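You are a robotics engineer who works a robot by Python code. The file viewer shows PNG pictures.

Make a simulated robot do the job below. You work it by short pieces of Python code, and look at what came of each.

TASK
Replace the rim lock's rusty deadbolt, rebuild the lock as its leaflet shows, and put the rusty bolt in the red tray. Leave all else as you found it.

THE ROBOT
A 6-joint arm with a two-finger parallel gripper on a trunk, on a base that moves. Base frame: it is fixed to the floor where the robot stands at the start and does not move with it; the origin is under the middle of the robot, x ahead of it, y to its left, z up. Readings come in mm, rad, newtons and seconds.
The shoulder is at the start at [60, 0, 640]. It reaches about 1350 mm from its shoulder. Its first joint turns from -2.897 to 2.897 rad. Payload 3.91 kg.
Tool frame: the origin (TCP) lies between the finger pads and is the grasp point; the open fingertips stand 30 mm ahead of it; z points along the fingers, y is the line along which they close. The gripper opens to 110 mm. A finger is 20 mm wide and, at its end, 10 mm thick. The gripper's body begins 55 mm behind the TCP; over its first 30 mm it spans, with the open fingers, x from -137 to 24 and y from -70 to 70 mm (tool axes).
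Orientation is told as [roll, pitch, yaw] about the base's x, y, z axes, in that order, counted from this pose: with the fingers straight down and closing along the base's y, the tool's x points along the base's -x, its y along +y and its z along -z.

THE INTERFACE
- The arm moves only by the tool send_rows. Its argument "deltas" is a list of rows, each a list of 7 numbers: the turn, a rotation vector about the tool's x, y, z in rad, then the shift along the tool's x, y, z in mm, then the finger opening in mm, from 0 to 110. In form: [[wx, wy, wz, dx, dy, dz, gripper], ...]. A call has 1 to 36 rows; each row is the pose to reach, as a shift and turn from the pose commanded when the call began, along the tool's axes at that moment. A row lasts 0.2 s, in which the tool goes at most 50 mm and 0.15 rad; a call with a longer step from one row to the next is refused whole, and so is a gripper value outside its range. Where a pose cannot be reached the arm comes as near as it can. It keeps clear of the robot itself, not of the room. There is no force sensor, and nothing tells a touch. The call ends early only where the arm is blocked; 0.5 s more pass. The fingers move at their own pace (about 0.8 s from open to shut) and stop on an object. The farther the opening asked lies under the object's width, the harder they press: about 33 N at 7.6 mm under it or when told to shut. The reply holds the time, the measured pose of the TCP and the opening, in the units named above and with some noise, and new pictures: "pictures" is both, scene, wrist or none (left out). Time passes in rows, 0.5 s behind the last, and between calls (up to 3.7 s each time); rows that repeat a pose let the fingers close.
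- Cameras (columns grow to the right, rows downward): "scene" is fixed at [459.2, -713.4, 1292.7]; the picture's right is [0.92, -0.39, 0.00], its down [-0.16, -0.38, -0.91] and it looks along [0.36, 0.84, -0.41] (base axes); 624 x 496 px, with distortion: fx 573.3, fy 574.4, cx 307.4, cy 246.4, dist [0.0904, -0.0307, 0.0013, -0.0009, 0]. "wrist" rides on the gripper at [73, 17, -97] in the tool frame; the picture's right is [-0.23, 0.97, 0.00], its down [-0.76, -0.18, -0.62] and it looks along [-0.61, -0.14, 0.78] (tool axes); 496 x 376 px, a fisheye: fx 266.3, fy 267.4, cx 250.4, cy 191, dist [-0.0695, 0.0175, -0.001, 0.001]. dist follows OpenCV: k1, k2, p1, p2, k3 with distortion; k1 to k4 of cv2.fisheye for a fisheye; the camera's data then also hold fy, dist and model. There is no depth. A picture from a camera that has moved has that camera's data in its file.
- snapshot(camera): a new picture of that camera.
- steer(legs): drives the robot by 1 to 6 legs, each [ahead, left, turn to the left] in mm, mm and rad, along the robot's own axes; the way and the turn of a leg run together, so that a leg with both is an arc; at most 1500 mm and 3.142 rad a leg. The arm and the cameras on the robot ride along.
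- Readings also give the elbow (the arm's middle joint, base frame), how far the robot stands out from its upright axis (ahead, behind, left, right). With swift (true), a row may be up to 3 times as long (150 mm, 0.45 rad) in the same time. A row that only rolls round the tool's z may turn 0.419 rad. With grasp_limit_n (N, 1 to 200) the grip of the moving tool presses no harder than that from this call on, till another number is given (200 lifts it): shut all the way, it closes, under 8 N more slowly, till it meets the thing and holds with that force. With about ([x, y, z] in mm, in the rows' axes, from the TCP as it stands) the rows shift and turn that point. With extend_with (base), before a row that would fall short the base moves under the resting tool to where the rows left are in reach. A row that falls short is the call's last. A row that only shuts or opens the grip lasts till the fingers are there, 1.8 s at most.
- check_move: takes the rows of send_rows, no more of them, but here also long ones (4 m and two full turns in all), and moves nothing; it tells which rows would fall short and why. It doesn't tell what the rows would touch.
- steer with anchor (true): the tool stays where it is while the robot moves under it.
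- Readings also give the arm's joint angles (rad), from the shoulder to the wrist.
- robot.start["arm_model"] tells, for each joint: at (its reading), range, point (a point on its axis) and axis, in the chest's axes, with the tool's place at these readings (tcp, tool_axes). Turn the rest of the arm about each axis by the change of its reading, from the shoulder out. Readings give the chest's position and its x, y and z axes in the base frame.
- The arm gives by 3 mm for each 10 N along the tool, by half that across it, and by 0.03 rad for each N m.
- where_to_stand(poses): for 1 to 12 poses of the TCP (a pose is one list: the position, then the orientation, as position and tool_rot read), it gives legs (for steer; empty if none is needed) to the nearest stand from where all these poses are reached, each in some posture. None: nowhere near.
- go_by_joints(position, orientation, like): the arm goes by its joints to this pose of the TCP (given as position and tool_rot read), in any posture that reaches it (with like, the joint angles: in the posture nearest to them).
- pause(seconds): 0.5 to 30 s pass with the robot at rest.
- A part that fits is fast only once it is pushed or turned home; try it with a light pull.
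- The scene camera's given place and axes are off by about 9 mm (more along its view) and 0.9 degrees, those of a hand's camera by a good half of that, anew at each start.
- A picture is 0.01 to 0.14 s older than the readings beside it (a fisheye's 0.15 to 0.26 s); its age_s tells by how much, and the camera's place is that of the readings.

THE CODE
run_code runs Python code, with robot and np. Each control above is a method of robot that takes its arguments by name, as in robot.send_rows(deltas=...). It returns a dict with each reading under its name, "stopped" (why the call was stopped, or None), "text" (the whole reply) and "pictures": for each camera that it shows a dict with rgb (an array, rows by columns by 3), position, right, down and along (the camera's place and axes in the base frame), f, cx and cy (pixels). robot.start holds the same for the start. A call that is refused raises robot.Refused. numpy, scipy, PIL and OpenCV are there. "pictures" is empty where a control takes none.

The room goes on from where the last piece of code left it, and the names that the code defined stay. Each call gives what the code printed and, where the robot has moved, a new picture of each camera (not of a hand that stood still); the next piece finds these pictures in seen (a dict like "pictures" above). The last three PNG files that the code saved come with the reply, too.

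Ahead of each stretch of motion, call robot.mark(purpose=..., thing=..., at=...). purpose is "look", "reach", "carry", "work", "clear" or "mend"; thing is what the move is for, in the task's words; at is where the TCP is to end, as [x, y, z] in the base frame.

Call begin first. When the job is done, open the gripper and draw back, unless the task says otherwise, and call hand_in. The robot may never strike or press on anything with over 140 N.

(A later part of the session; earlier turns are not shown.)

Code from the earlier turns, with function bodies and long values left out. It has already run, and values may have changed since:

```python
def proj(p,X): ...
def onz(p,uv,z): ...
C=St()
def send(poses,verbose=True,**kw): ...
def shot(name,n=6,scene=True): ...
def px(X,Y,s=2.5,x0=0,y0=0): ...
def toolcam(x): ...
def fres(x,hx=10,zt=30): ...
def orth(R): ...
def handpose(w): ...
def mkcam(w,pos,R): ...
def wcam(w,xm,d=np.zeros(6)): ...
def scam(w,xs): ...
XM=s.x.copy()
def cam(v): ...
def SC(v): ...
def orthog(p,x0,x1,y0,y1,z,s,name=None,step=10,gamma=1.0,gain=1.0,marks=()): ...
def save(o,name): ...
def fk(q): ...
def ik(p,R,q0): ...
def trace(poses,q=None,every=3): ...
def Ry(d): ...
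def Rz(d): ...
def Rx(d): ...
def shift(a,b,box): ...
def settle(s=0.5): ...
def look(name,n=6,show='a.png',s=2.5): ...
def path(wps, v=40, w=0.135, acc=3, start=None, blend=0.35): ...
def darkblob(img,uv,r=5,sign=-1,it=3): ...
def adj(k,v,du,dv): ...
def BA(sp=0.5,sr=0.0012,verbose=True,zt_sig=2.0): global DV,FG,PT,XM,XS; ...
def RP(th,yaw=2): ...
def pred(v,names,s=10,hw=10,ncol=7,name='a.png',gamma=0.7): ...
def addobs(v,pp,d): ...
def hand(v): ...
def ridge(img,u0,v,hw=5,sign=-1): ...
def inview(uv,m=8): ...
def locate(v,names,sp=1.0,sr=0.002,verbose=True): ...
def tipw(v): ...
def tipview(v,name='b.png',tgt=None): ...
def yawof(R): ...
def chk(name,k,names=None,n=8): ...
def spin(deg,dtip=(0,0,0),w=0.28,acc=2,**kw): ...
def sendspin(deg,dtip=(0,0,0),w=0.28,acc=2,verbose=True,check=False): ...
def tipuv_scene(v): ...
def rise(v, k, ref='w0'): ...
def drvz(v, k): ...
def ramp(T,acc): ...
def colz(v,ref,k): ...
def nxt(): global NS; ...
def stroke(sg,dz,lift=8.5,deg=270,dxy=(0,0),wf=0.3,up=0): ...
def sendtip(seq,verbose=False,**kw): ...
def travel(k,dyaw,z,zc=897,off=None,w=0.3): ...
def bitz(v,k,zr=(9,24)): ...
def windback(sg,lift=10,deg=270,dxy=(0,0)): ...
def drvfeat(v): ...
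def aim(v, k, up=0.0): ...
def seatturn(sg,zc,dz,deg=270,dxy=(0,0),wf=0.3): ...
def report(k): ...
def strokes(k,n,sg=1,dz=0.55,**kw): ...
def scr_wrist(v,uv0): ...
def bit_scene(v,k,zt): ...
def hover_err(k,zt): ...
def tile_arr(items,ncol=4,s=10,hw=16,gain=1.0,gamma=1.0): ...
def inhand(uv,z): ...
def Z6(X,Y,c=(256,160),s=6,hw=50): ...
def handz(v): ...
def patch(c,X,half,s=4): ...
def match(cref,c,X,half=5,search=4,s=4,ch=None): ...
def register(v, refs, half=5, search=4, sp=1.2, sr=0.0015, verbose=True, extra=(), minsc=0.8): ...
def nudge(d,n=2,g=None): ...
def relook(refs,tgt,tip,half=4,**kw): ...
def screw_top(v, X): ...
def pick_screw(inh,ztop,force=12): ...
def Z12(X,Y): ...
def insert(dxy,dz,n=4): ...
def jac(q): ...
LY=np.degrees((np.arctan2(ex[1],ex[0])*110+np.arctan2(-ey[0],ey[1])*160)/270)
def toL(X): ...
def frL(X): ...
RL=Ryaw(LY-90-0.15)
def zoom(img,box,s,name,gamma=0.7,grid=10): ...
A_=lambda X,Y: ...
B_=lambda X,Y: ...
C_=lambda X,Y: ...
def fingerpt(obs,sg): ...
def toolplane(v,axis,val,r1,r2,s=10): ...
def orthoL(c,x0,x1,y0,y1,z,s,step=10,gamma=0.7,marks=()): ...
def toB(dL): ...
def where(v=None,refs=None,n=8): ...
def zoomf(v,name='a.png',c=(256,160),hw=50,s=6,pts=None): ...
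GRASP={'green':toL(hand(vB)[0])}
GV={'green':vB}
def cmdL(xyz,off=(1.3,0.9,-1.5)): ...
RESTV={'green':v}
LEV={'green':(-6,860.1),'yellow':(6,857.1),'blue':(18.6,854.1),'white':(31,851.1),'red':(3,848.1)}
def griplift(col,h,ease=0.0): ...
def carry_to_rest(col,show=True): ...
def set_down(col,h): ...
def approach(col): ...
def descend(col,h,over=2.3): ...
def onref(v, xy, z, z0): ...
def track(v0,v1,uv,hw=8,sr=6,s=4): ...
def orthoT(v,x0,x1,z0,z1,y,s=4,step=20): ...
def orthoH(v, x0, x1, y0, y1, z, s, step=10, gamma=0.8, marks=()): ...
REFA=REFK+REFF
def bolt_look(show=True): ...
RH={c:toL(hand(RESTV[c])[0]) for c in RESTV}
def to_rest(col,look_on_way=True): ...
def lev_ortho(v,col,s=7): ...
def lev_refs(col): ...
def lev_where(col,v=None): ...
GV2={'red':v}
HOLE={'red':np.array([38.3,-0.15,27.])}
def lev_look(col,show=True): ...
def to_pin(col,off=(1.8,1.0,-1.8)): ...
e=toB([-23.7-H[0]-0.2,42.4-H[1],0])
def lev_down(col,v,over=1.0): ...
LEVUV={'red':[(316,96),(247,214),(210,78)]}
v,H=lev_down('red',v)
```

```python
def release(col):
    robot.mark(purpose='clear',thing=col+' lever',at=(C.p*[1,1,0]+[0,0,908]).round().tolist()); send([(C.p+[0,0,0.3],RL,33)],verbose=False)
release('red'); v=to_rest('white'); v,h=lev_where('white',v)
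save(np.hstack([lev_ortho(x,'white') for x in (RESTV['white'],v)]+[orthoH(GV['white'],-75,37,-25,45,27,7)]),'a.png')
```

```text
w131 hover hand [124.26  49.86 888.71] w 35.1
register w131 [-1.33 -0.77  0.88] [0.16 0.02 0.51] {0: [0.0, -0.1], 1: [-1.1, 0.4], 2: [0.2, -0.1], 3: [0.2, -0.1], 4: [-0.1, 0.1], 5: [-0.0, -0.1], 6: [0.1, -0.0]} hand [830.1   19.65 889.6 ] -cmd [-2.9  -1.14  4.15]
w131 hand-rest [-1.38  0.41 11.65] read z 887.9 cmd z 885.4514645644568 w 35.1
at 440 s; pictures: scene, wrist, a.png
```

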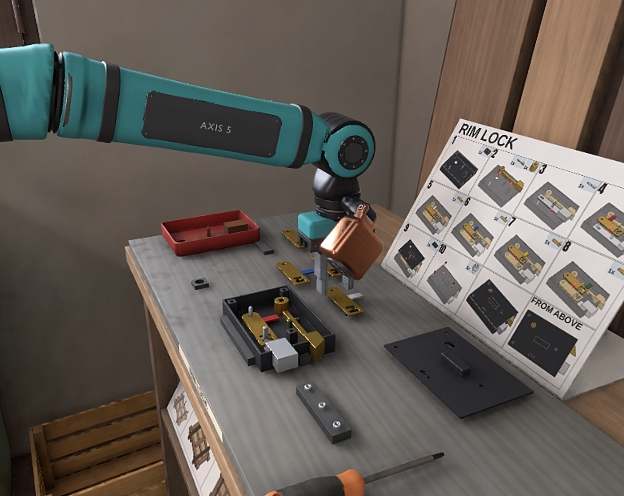

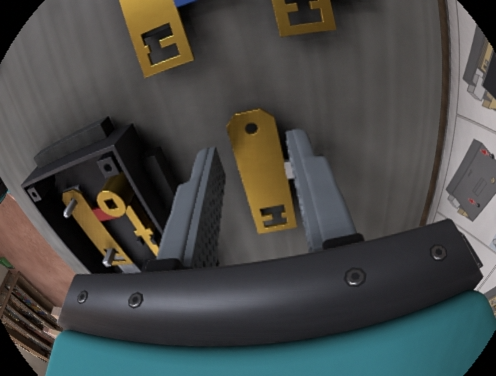

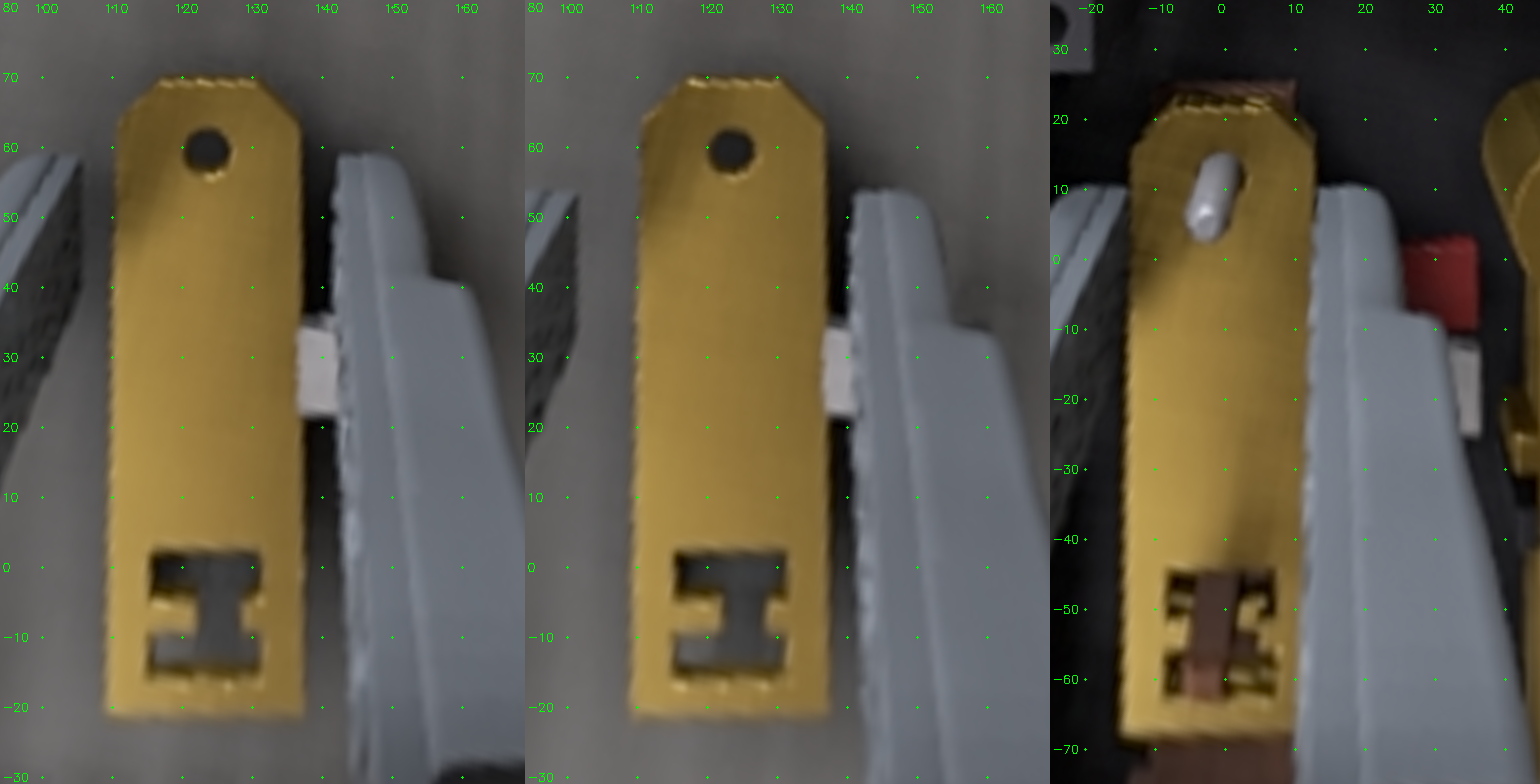

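```python
def lev_descend(col,h,dz=-0.3):
    d=toB(RH[col]-h+[-0.5,0.2,dz]); p0=C.p.copy()
    send([(p0+d*[min(1,2*s),min(1,2*s),s],RL,33) for s in ramp(2.5,1.5)],verbose=False); return lev_where(col)
v,h=lev_descend('white',h)
```

```text
register w132 [ 0.62 -0.06  1.16] [ 0.18 -0.35 -0.89] {0: [-0.1, 0.0], 1: [0.7, -0.0], 2: [-0.3, -0.1], 3: [-0.1, -0.2], 4: [0.0, -0.1], 5: [-0.2, 0.1], 6: [-0.0, -0.1], 7: [2.1, 2.3]} hand [832.44  20.31 876.43] -cmd [-1.45 -0.3   2.92]
w132 hand-rest [ 0.98  0.98 -1.53] read z 873.9 cmd z 873.5059888300325 w 33.0
at 441 s; pictures: scene, wrist
```

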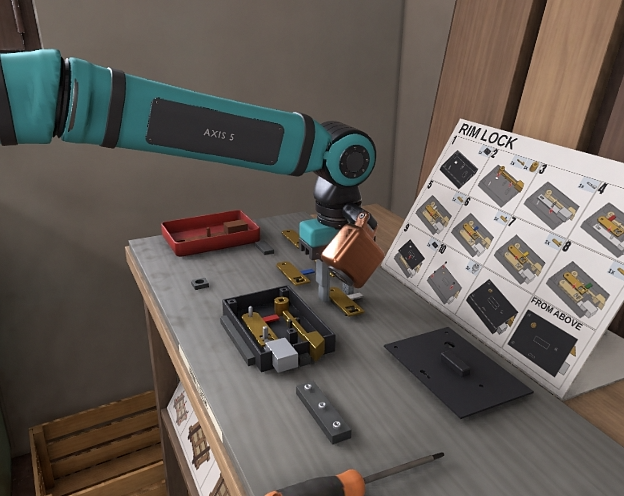

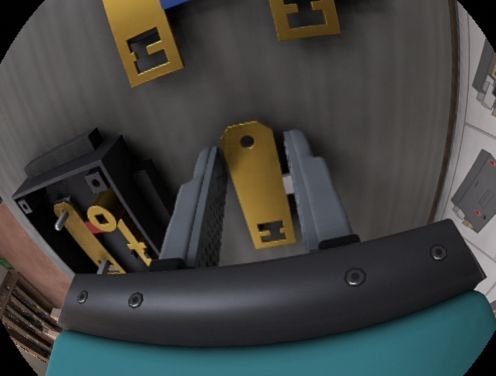

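```python
def lev_grip(col,h,dz=0.0):
    p=C.p+toB([np.clip(RH[col][0]-0.3-h[0],-1,1),0,dz]); send([(p,RL,31),(p,RL,0)],grasp_limit_n=20,verbose=False)
    v,h=lev_where(col); GV2[col]=v; y=GRASP[col][1]
    save(np.hstack([orthoH(x,round(-45-y),round(60-y),-25,45,27,8) for x in (GV[col],v)]),'a.png'); return v,h
v,h=lev_grip('white',h,1.0)
```

```text
register w133 [-0.84 -0.79  1.25] [0.25 0.08 7.89] {0: [0.0, -0.2], 1: [-0.9, 0.3], 2: [-0.1, 0.1], 3: [-0.1, -0.1], 4: [1.2, -0.2], 5: [-0.1, 0.2], 6: [0.7, -0.1]} hand [831.27  19.36 876.2 ] -cmd [-1.62 -1.21  1.7 ]
w133 hand-rest [-0.22  0.08 -1.75] read z 875.1 cmd z 874.5059888300325 w 26.2
at 443 s; pictures: scene, wrist, a.png
```

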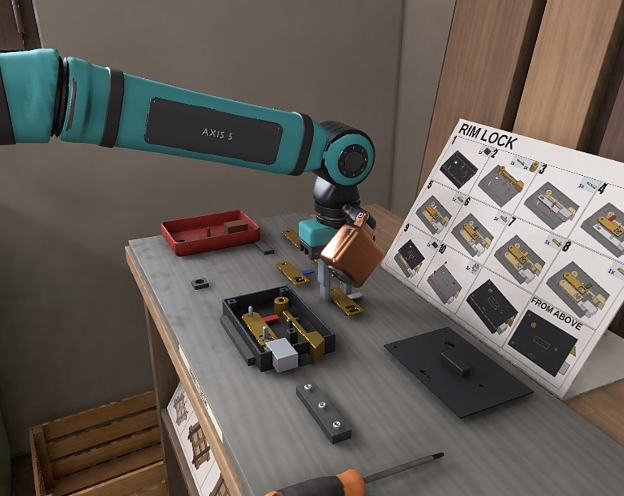

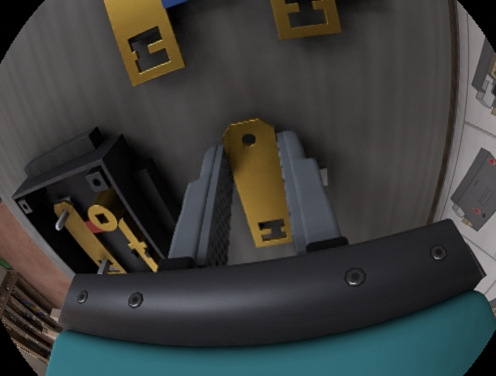

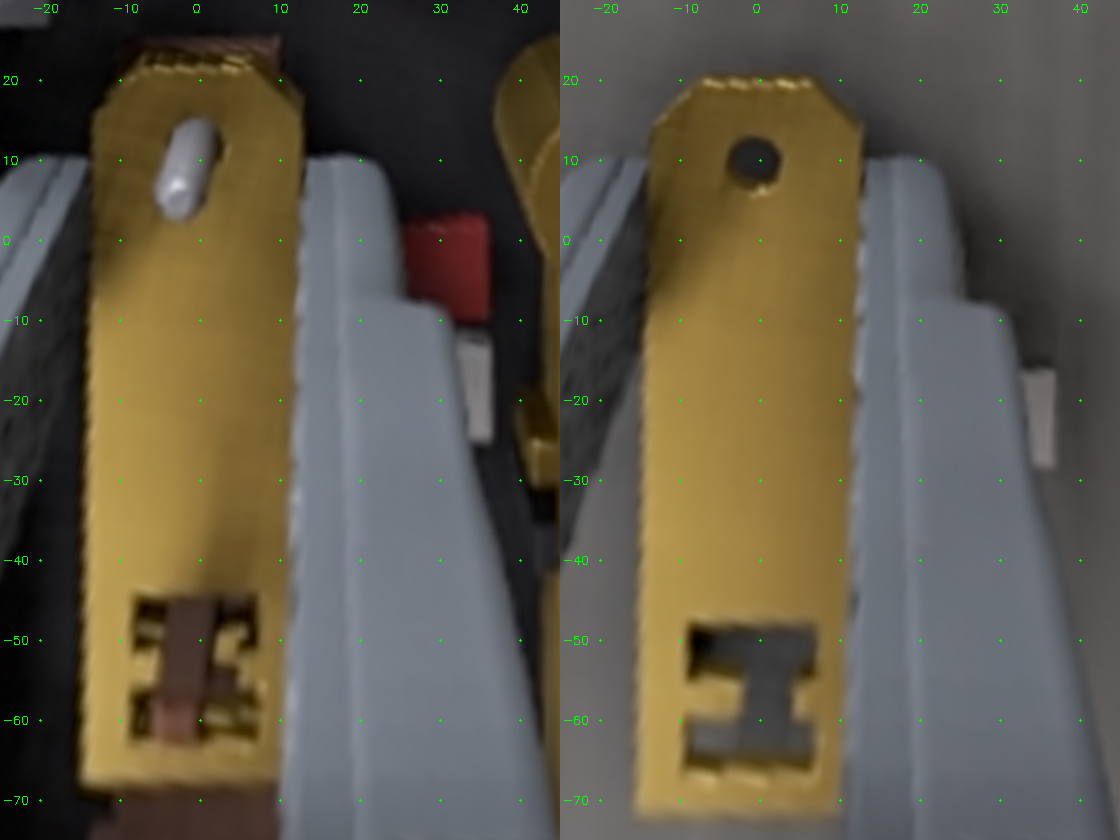

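```python
def holeat(x,y,z):  # point read at (x,y) in an in-hand view drawn at z=27, put on height z
    c=toolcam(XM); return onz(c,proj(c,[[x,y,27.]]),z)[0]
HOLE['white']=holeat(9.6,-0.7,24.8); print(HOLE['white'])
v,H=to_pin('white',off=(2.2,1.5,-2.0))
```

```text
[10.7  -0.41 24.8 ]
w134 hand [-21.81  29.82 900.27] yaw -0.05 hand-cmd [-0.66 -3.22  2.77] read z 900.6 26.2 hole [-22.14  40.45 875.43]
at 445 s; pictures: scene, wrist, a.png
```

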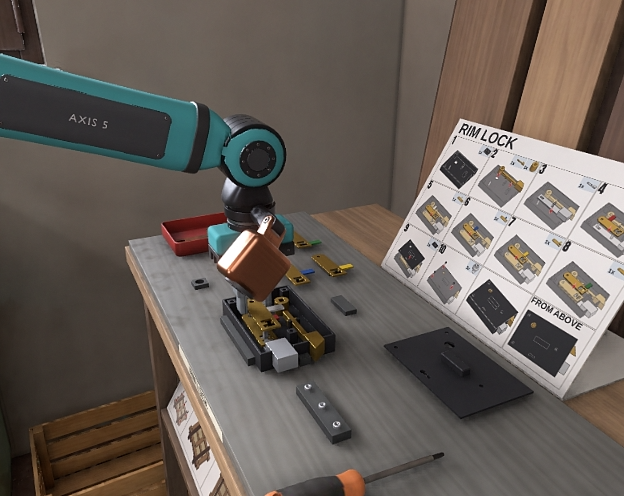

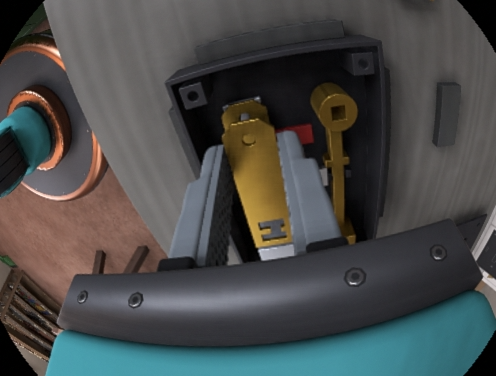

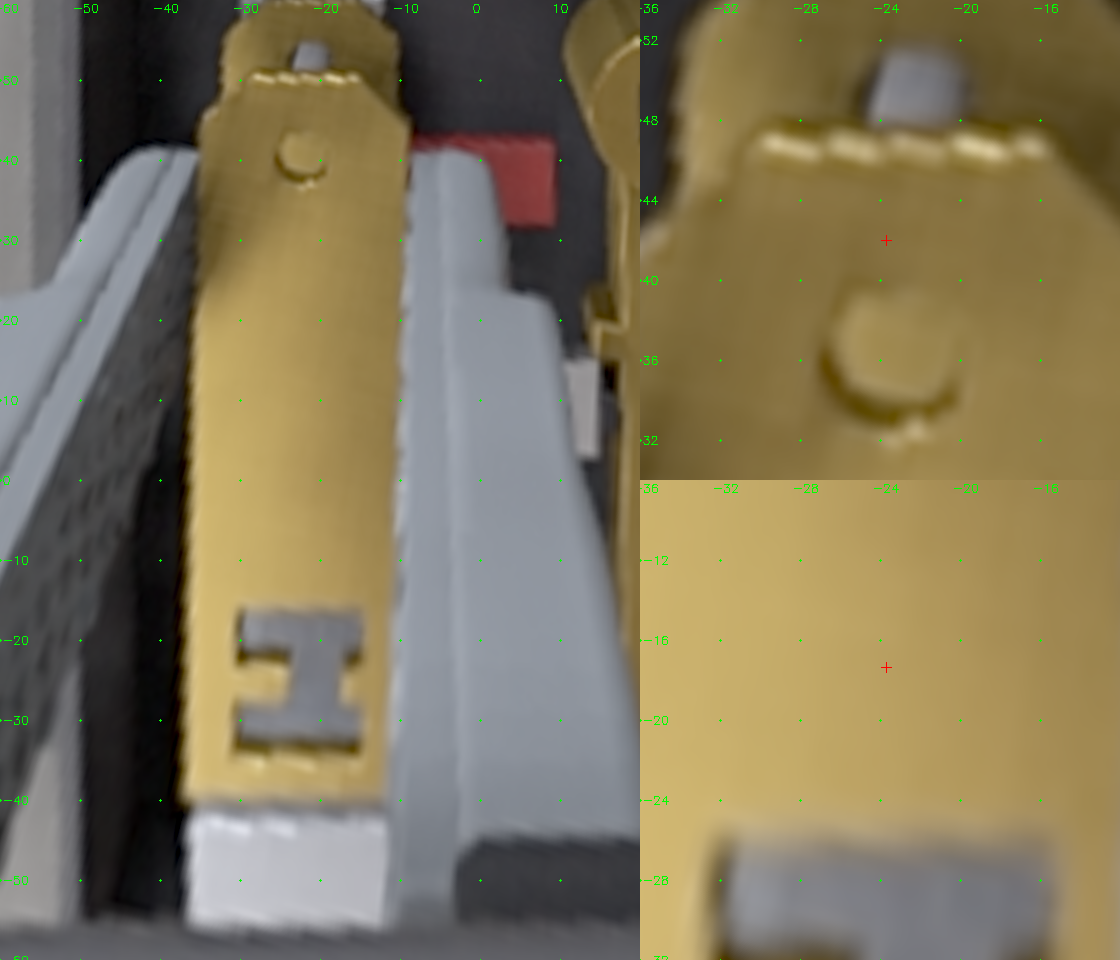

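```python
e=toB([-23.7-H[0]-0.4,42.4-H[1]+0.2,0]); insert(e[:2],-3.6,n=3); v,H=lev_look('white')
```

```text
w135 hand [-24.2   33.16 896.24] yaw -0.03 hand-cmd [-1.13 -2.05  2.34] read z 894.0 26.2 hole [-24.54  43.8  871.42]
at 447 s; pictures: scene, wrist, a.png
```

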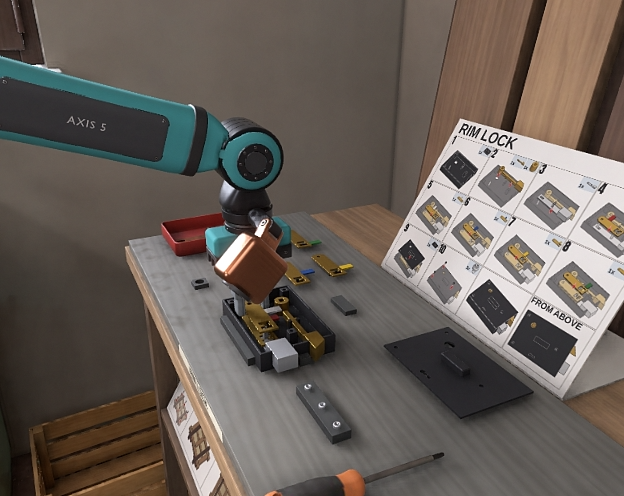

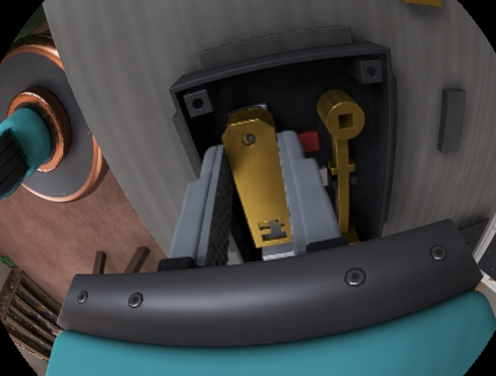

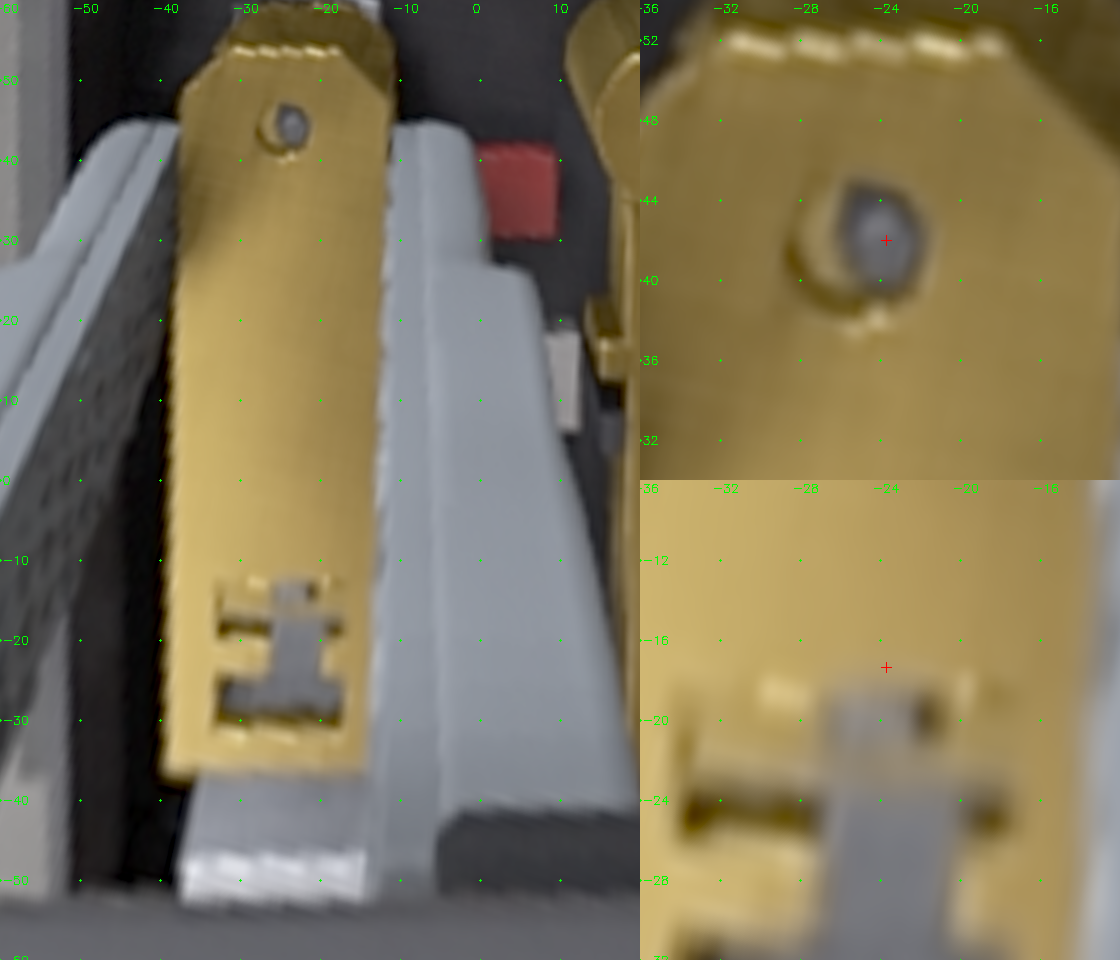

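```python
e=toB([0.5,-1.5,0]); insert(e[:2],-7,n=4); v,H=lev_look('white')
```

```text
w136 hand [-23.56  31.47 889.23] yaw -0.08 hand-cmd [-0.98 -2.23  2.33] read z 888.9 26.2 hole [-23.92  42.02 864.36]
at 449 s; pictures: scene, wrist, a.png
```

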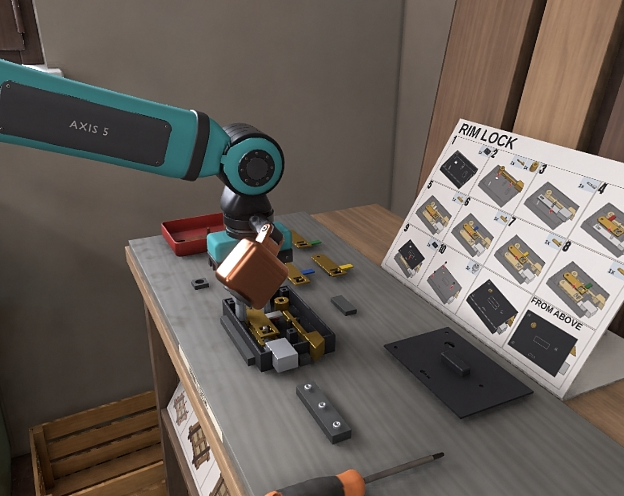

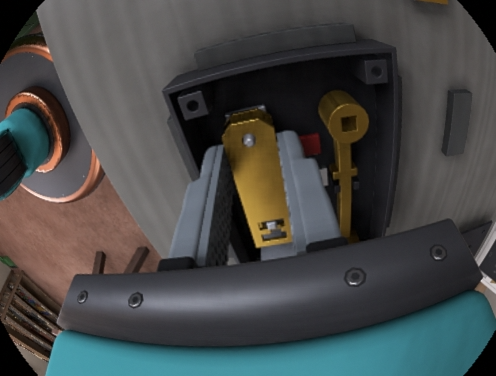

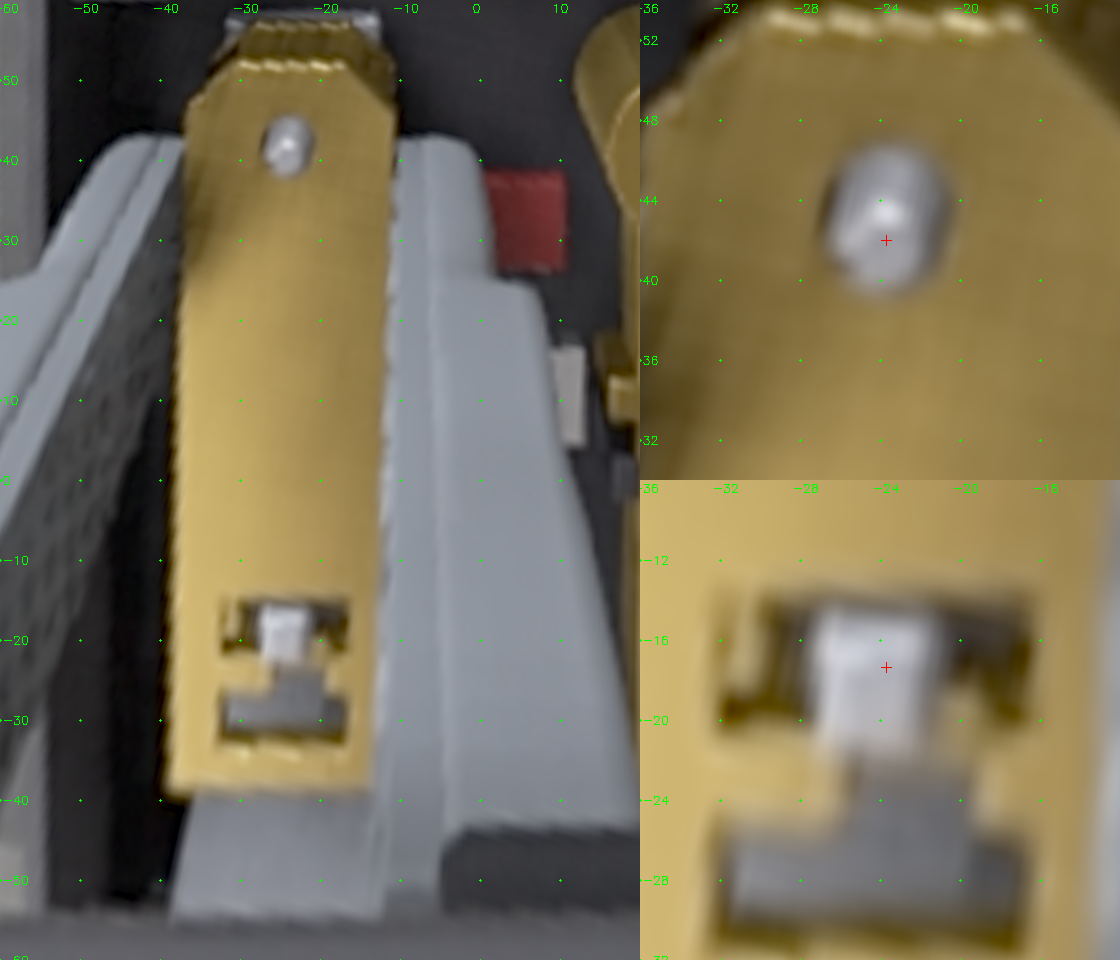

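```python
h=toL(hand(v)[0]); nudge([0.2,0,881.2-h[2]],n=3); release('white')
def lev_check(col):
    v=nxt(); settle(); shot(v,8); register(v,REFA,half=6,verbose=False); print(v,'hand',toL(hand(v)[0]),'hand-cmd',hand(v)[0]-C.p)
    z=LEV[col][1]+3.7; save(np.hstack([orthoL(cam(x),-50,25,-50,60,z,8,gamma=0.6) for x in (GV[col],v)]),'a.png'); return v
v=lev_check('white')
```

```text
w137 hand [-23.76  32.18 881.52] hand-cmd [-1.4  -1.53  2.34]
at 451 s; pictures: scene, wrist, a.png
```

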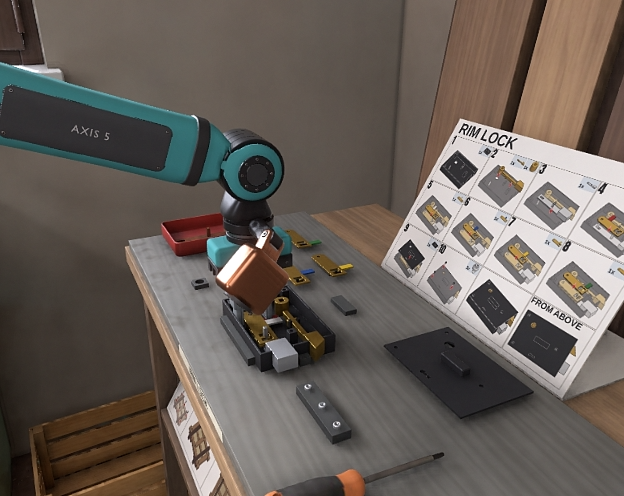

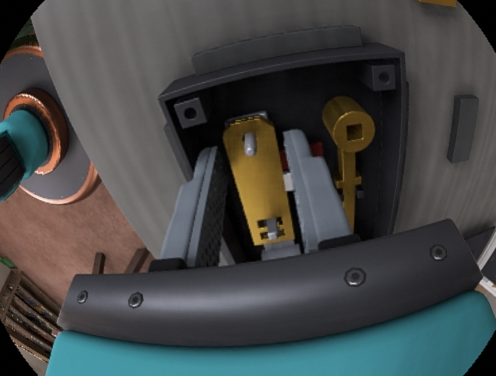

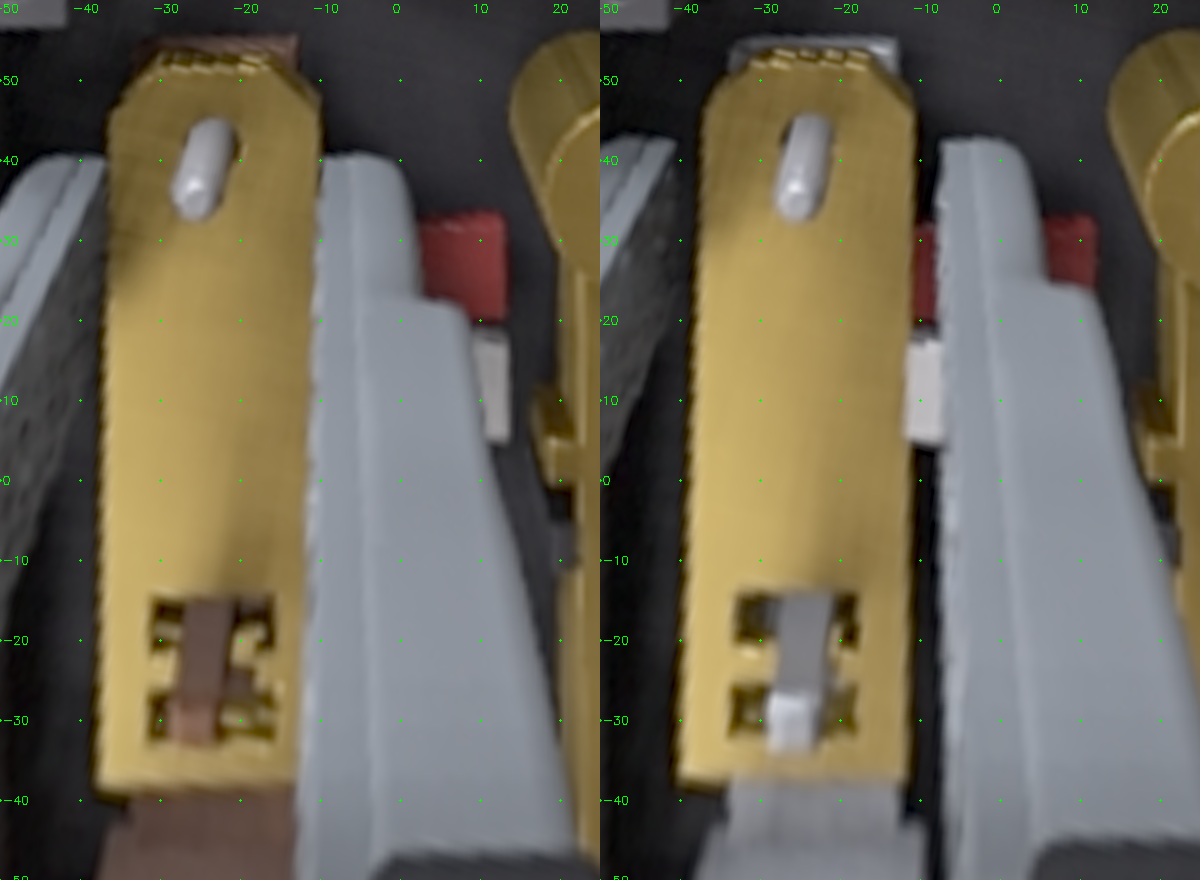

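```python
v=to_rest('blue'); v,h=lev_where('blue',v)
save(np.hstack([lev_ortho(x,'blue') for x in (RESTV['blue'],v)]+[orthoH(GV['blue'],-62,50,-25,45,27,7)]),'a.png')
```

```text
w138 hover hand [ 93.11 159.07 882.96] w 34.9
register w138 [1.19 0.62 0.68] [-0.23 -0.06 -1.14] {0: [0.0, 0.0], 1: [0.9, -0.3], 2: [-0.1, 0.1], 3: [-0.0, 0.1], 4: [-0.0, 0.1], 5: [-0.2, 0.0], 6: [-0.0, -0.0]} hand [797.34 128.99 883.64] -cmd [-0.47 -1.24  0.56]
w138 hand-rest [1.04 0.22 8.06] read z 882.1 cmd z 883.0770452951346 w 34.9
at 454 s; pictures: scene, wrist, a.png
```

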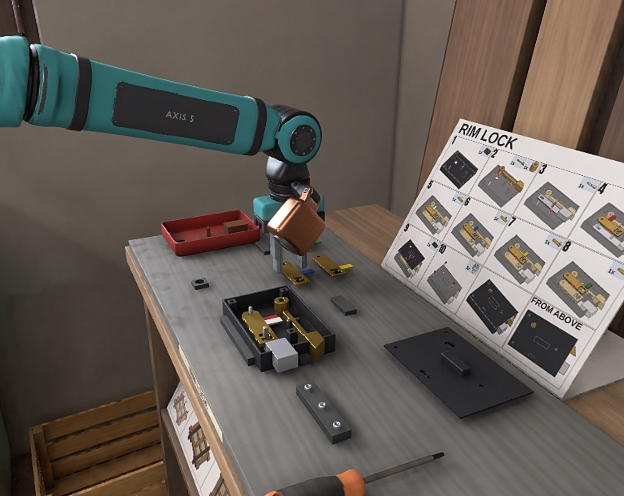

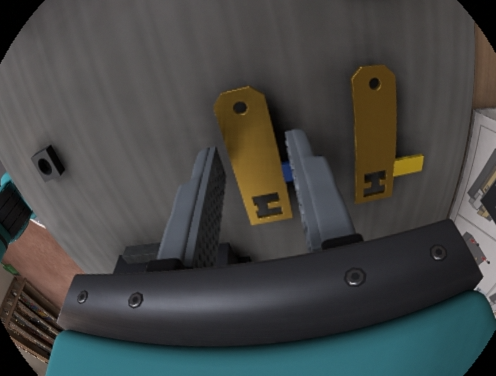

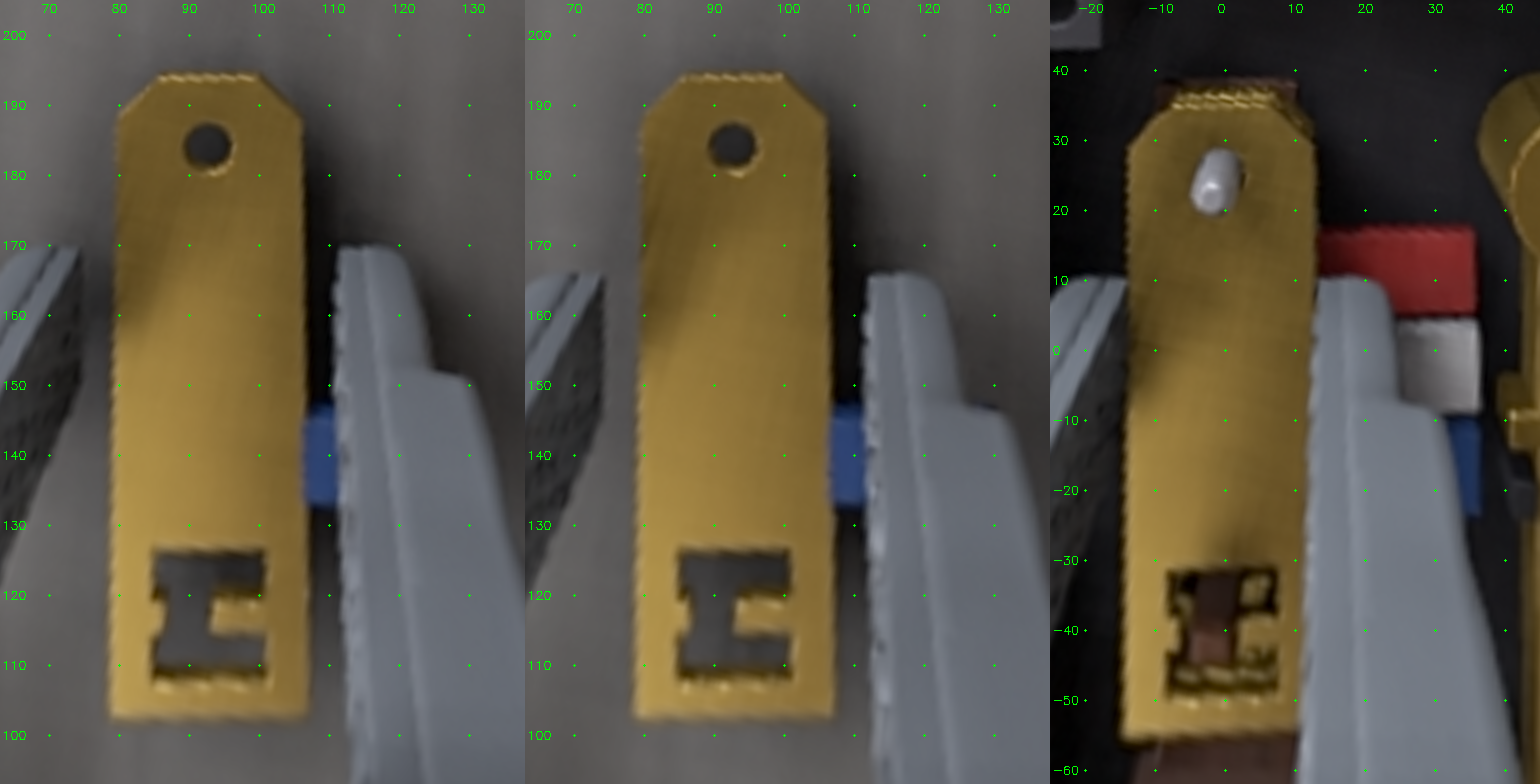

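```python
v,h=lev_descend('blue',h,dz=0.6)
```

```text
register w139 [0.96 0.26 0.27] [0.21 0.33 1.16] {0: [0.1, 0.0], 1: [0.0, 0.2], 2: [-0.5, 0.3], 3: [-0.0, -0.1], 4: [-0.1, 0.0], 5: [-0.1, 0.2], 6: [-0.2, 0.0], 7: [2.6, -1.0], 8: [3.3, -1.1]} hand [796.35 129.31 876.91] -cmd [ 0.07 -0.83  1.29]
w139 hand-rest [0.06 0.59 1.33] read z 875.9 cmd z 875.6126947971078 w 33.3
at 456 s; pictures: scene, wrist
```

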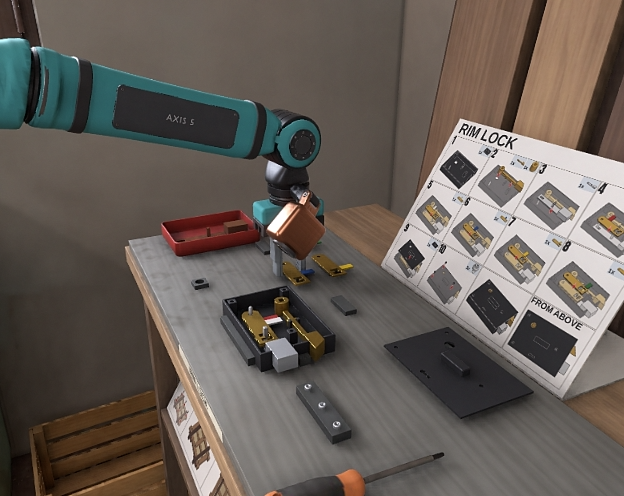

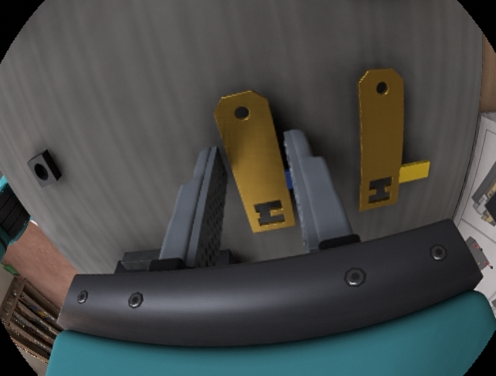

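```python
_lr=lev_refs
def lev_refs(col): return _lr(col)[:7] if col in('white','blue','yellow','green') else _lr(col)
v,h=lev_grip('blue',h,-0.5)
```

```text
register w140 [2.39 0.83 0.59] [0.19 0.02 2.55] {0: [-0.1, 0.1], 1: [-0.2, 0.0], 2: [-0.1, 0.1], 3: [-0.2, -0.1], 4: [0.6, -0.2], 5: [0.0, 0.1], 6: [1.0, -0.1]} hand [796.66 129.16 877.07] -cmd [ 0.75 -0.97  1.96]
w140 hand-rest [0.37 0.42 1.49] read z 876.4 cmd z 875.1126947971078 w 26.2
at 458 s; pictures: scene, wrist, a.png
```

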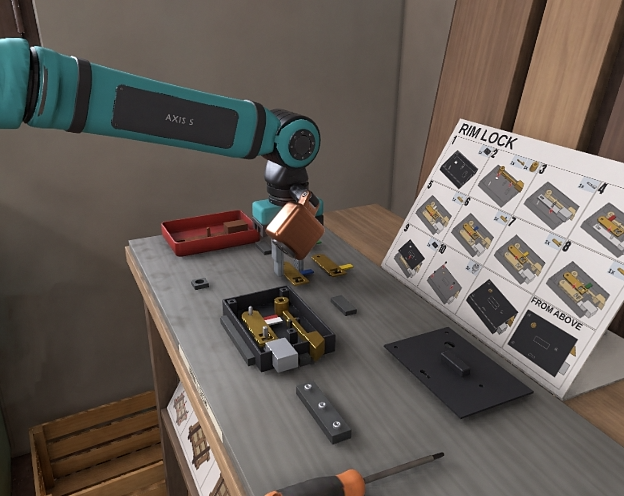

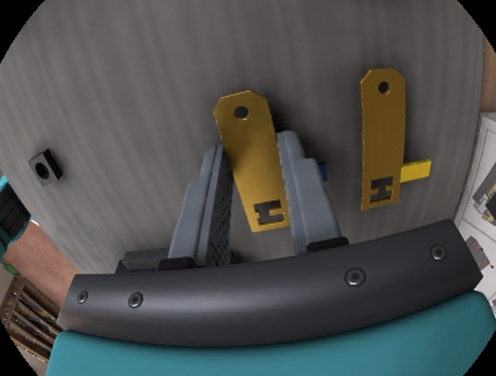

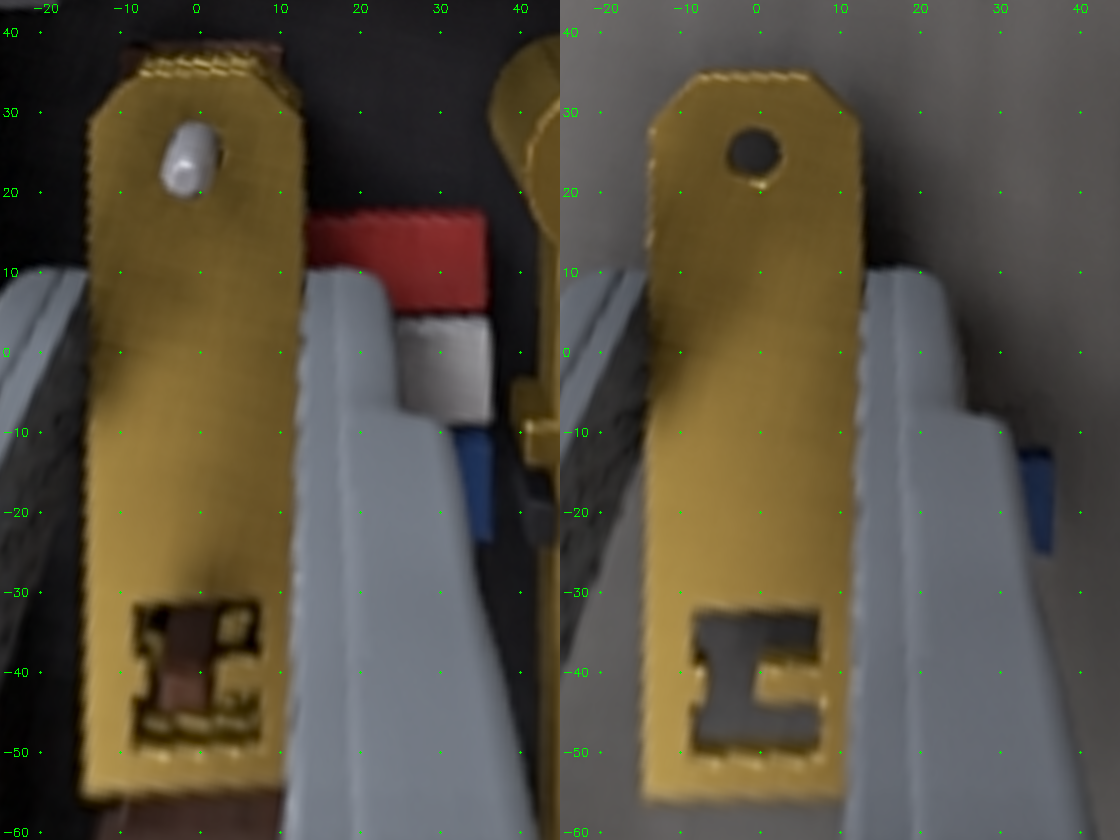

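```python
HOLE['blue']=holeat(24.6,-0.7,27.4)
v,H=to_pin('blue',off=(1.4,2.4,-2.3))
```

```text
w141 hand [-23.56  18.3  898.68] yaw -0.05 hand-cmd [-2.03 -1.97  1.48] read z 898.3 26.2 hole [-24.34  42.77 871.29]
at 460 s; pictures: scene, wrist, a.png
```

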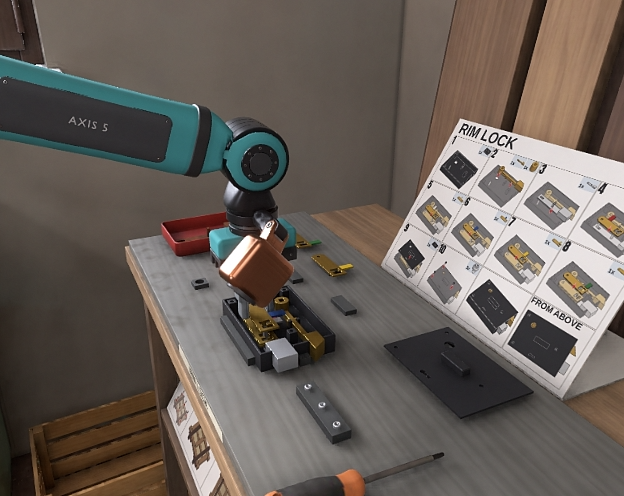

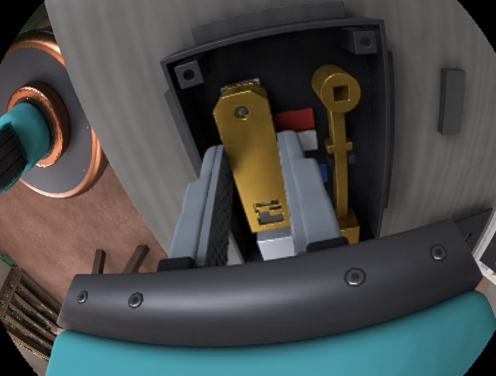

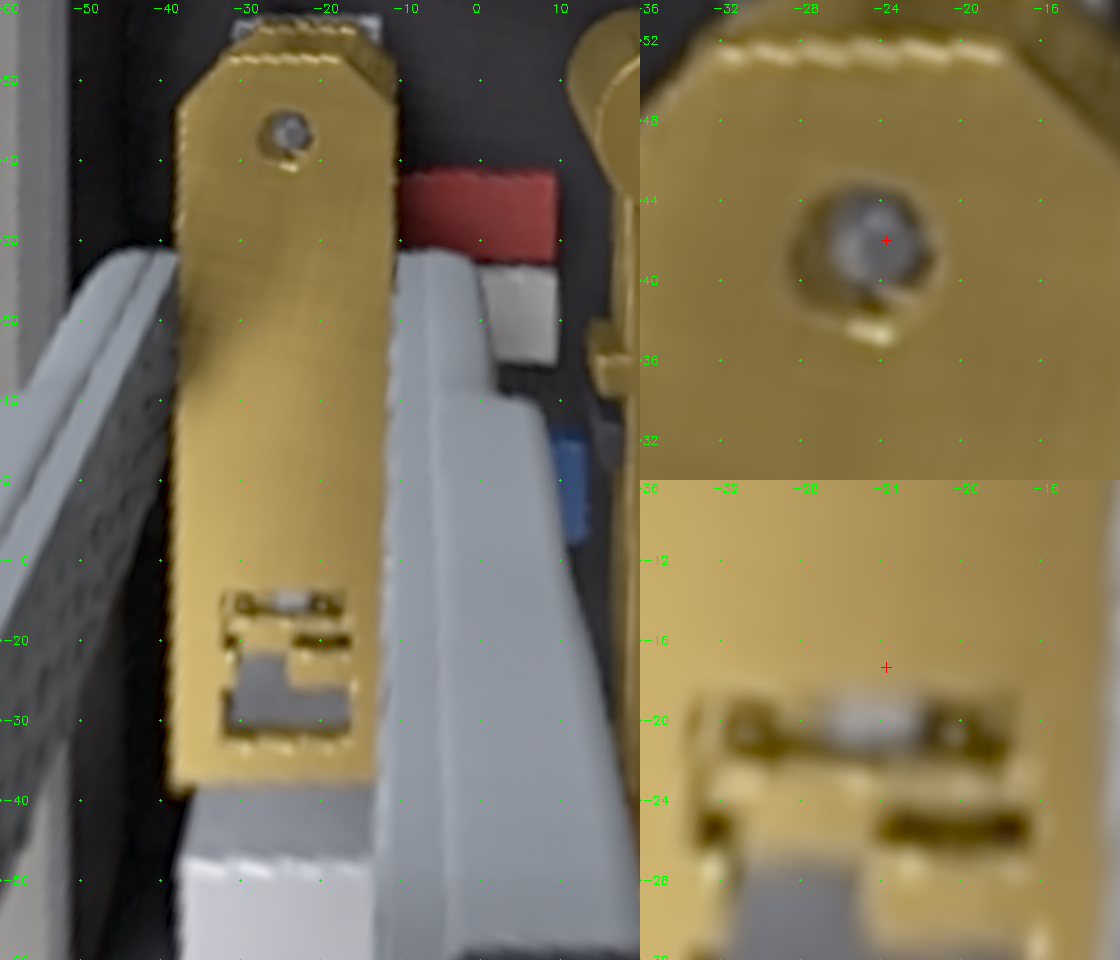

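```python
e=toB([0.3,-0.5,0]); insert(e[:2],-7,n=4); v,H=lev_look('blue')
```

```text
w142 hand [-23.02  17.03 891.51] yaw -0.03 hand-cmd [-1.76 -2.73  1.31] read z 891.3 26.2 hole [-23.75  41.44 864.07]
at 462 s; pictures: scene, wrist, a.png
```

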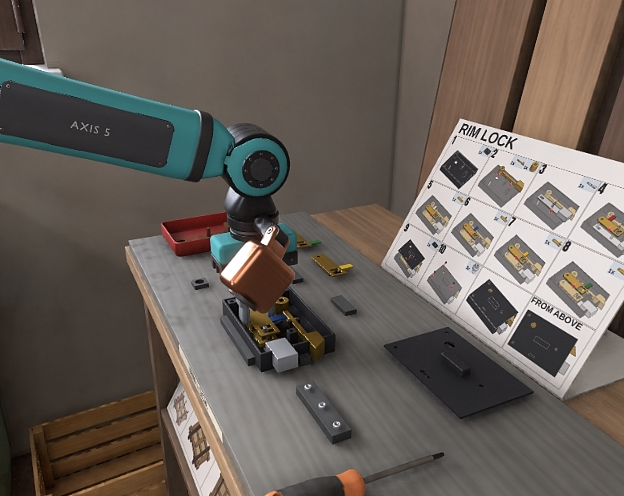

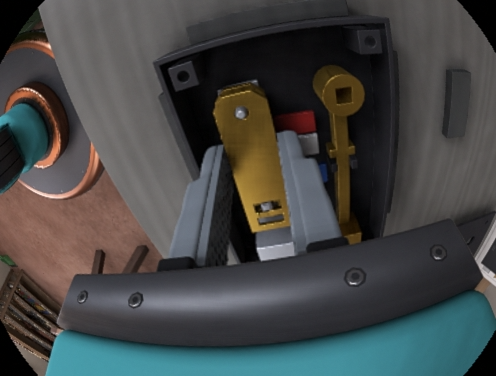

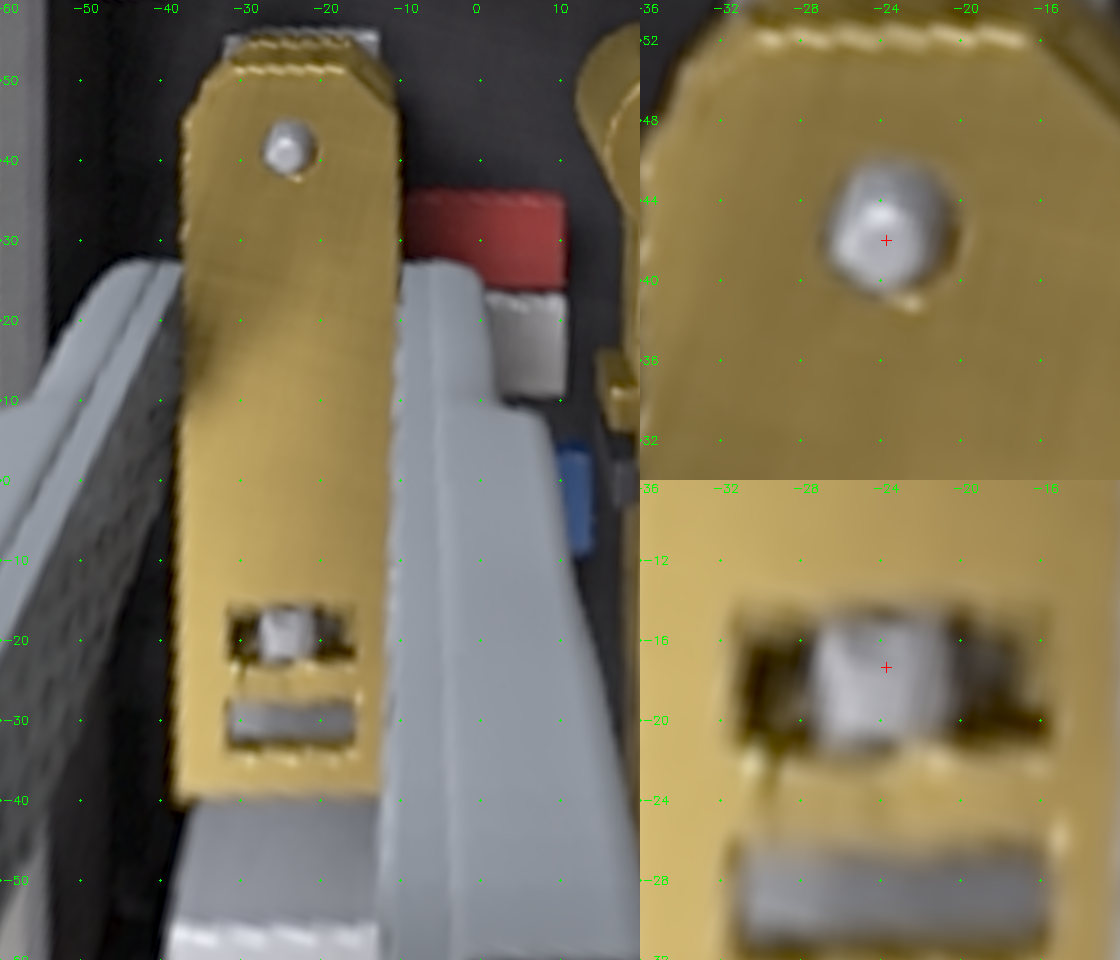

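```python
h=toL(hand(v)[0]); d=toB([0,0.6,857.1+27.4-h[2]-1.0]); insert(d[:2],d[2],n=3); release('blue'); v=lev_check('blue')
```

```text
w143 hand [-22.34  18.43 884.56] hand-cmd [-1.11 -1.9   2.07]
at 464 s; pictures: scene, wrist, a.png
```

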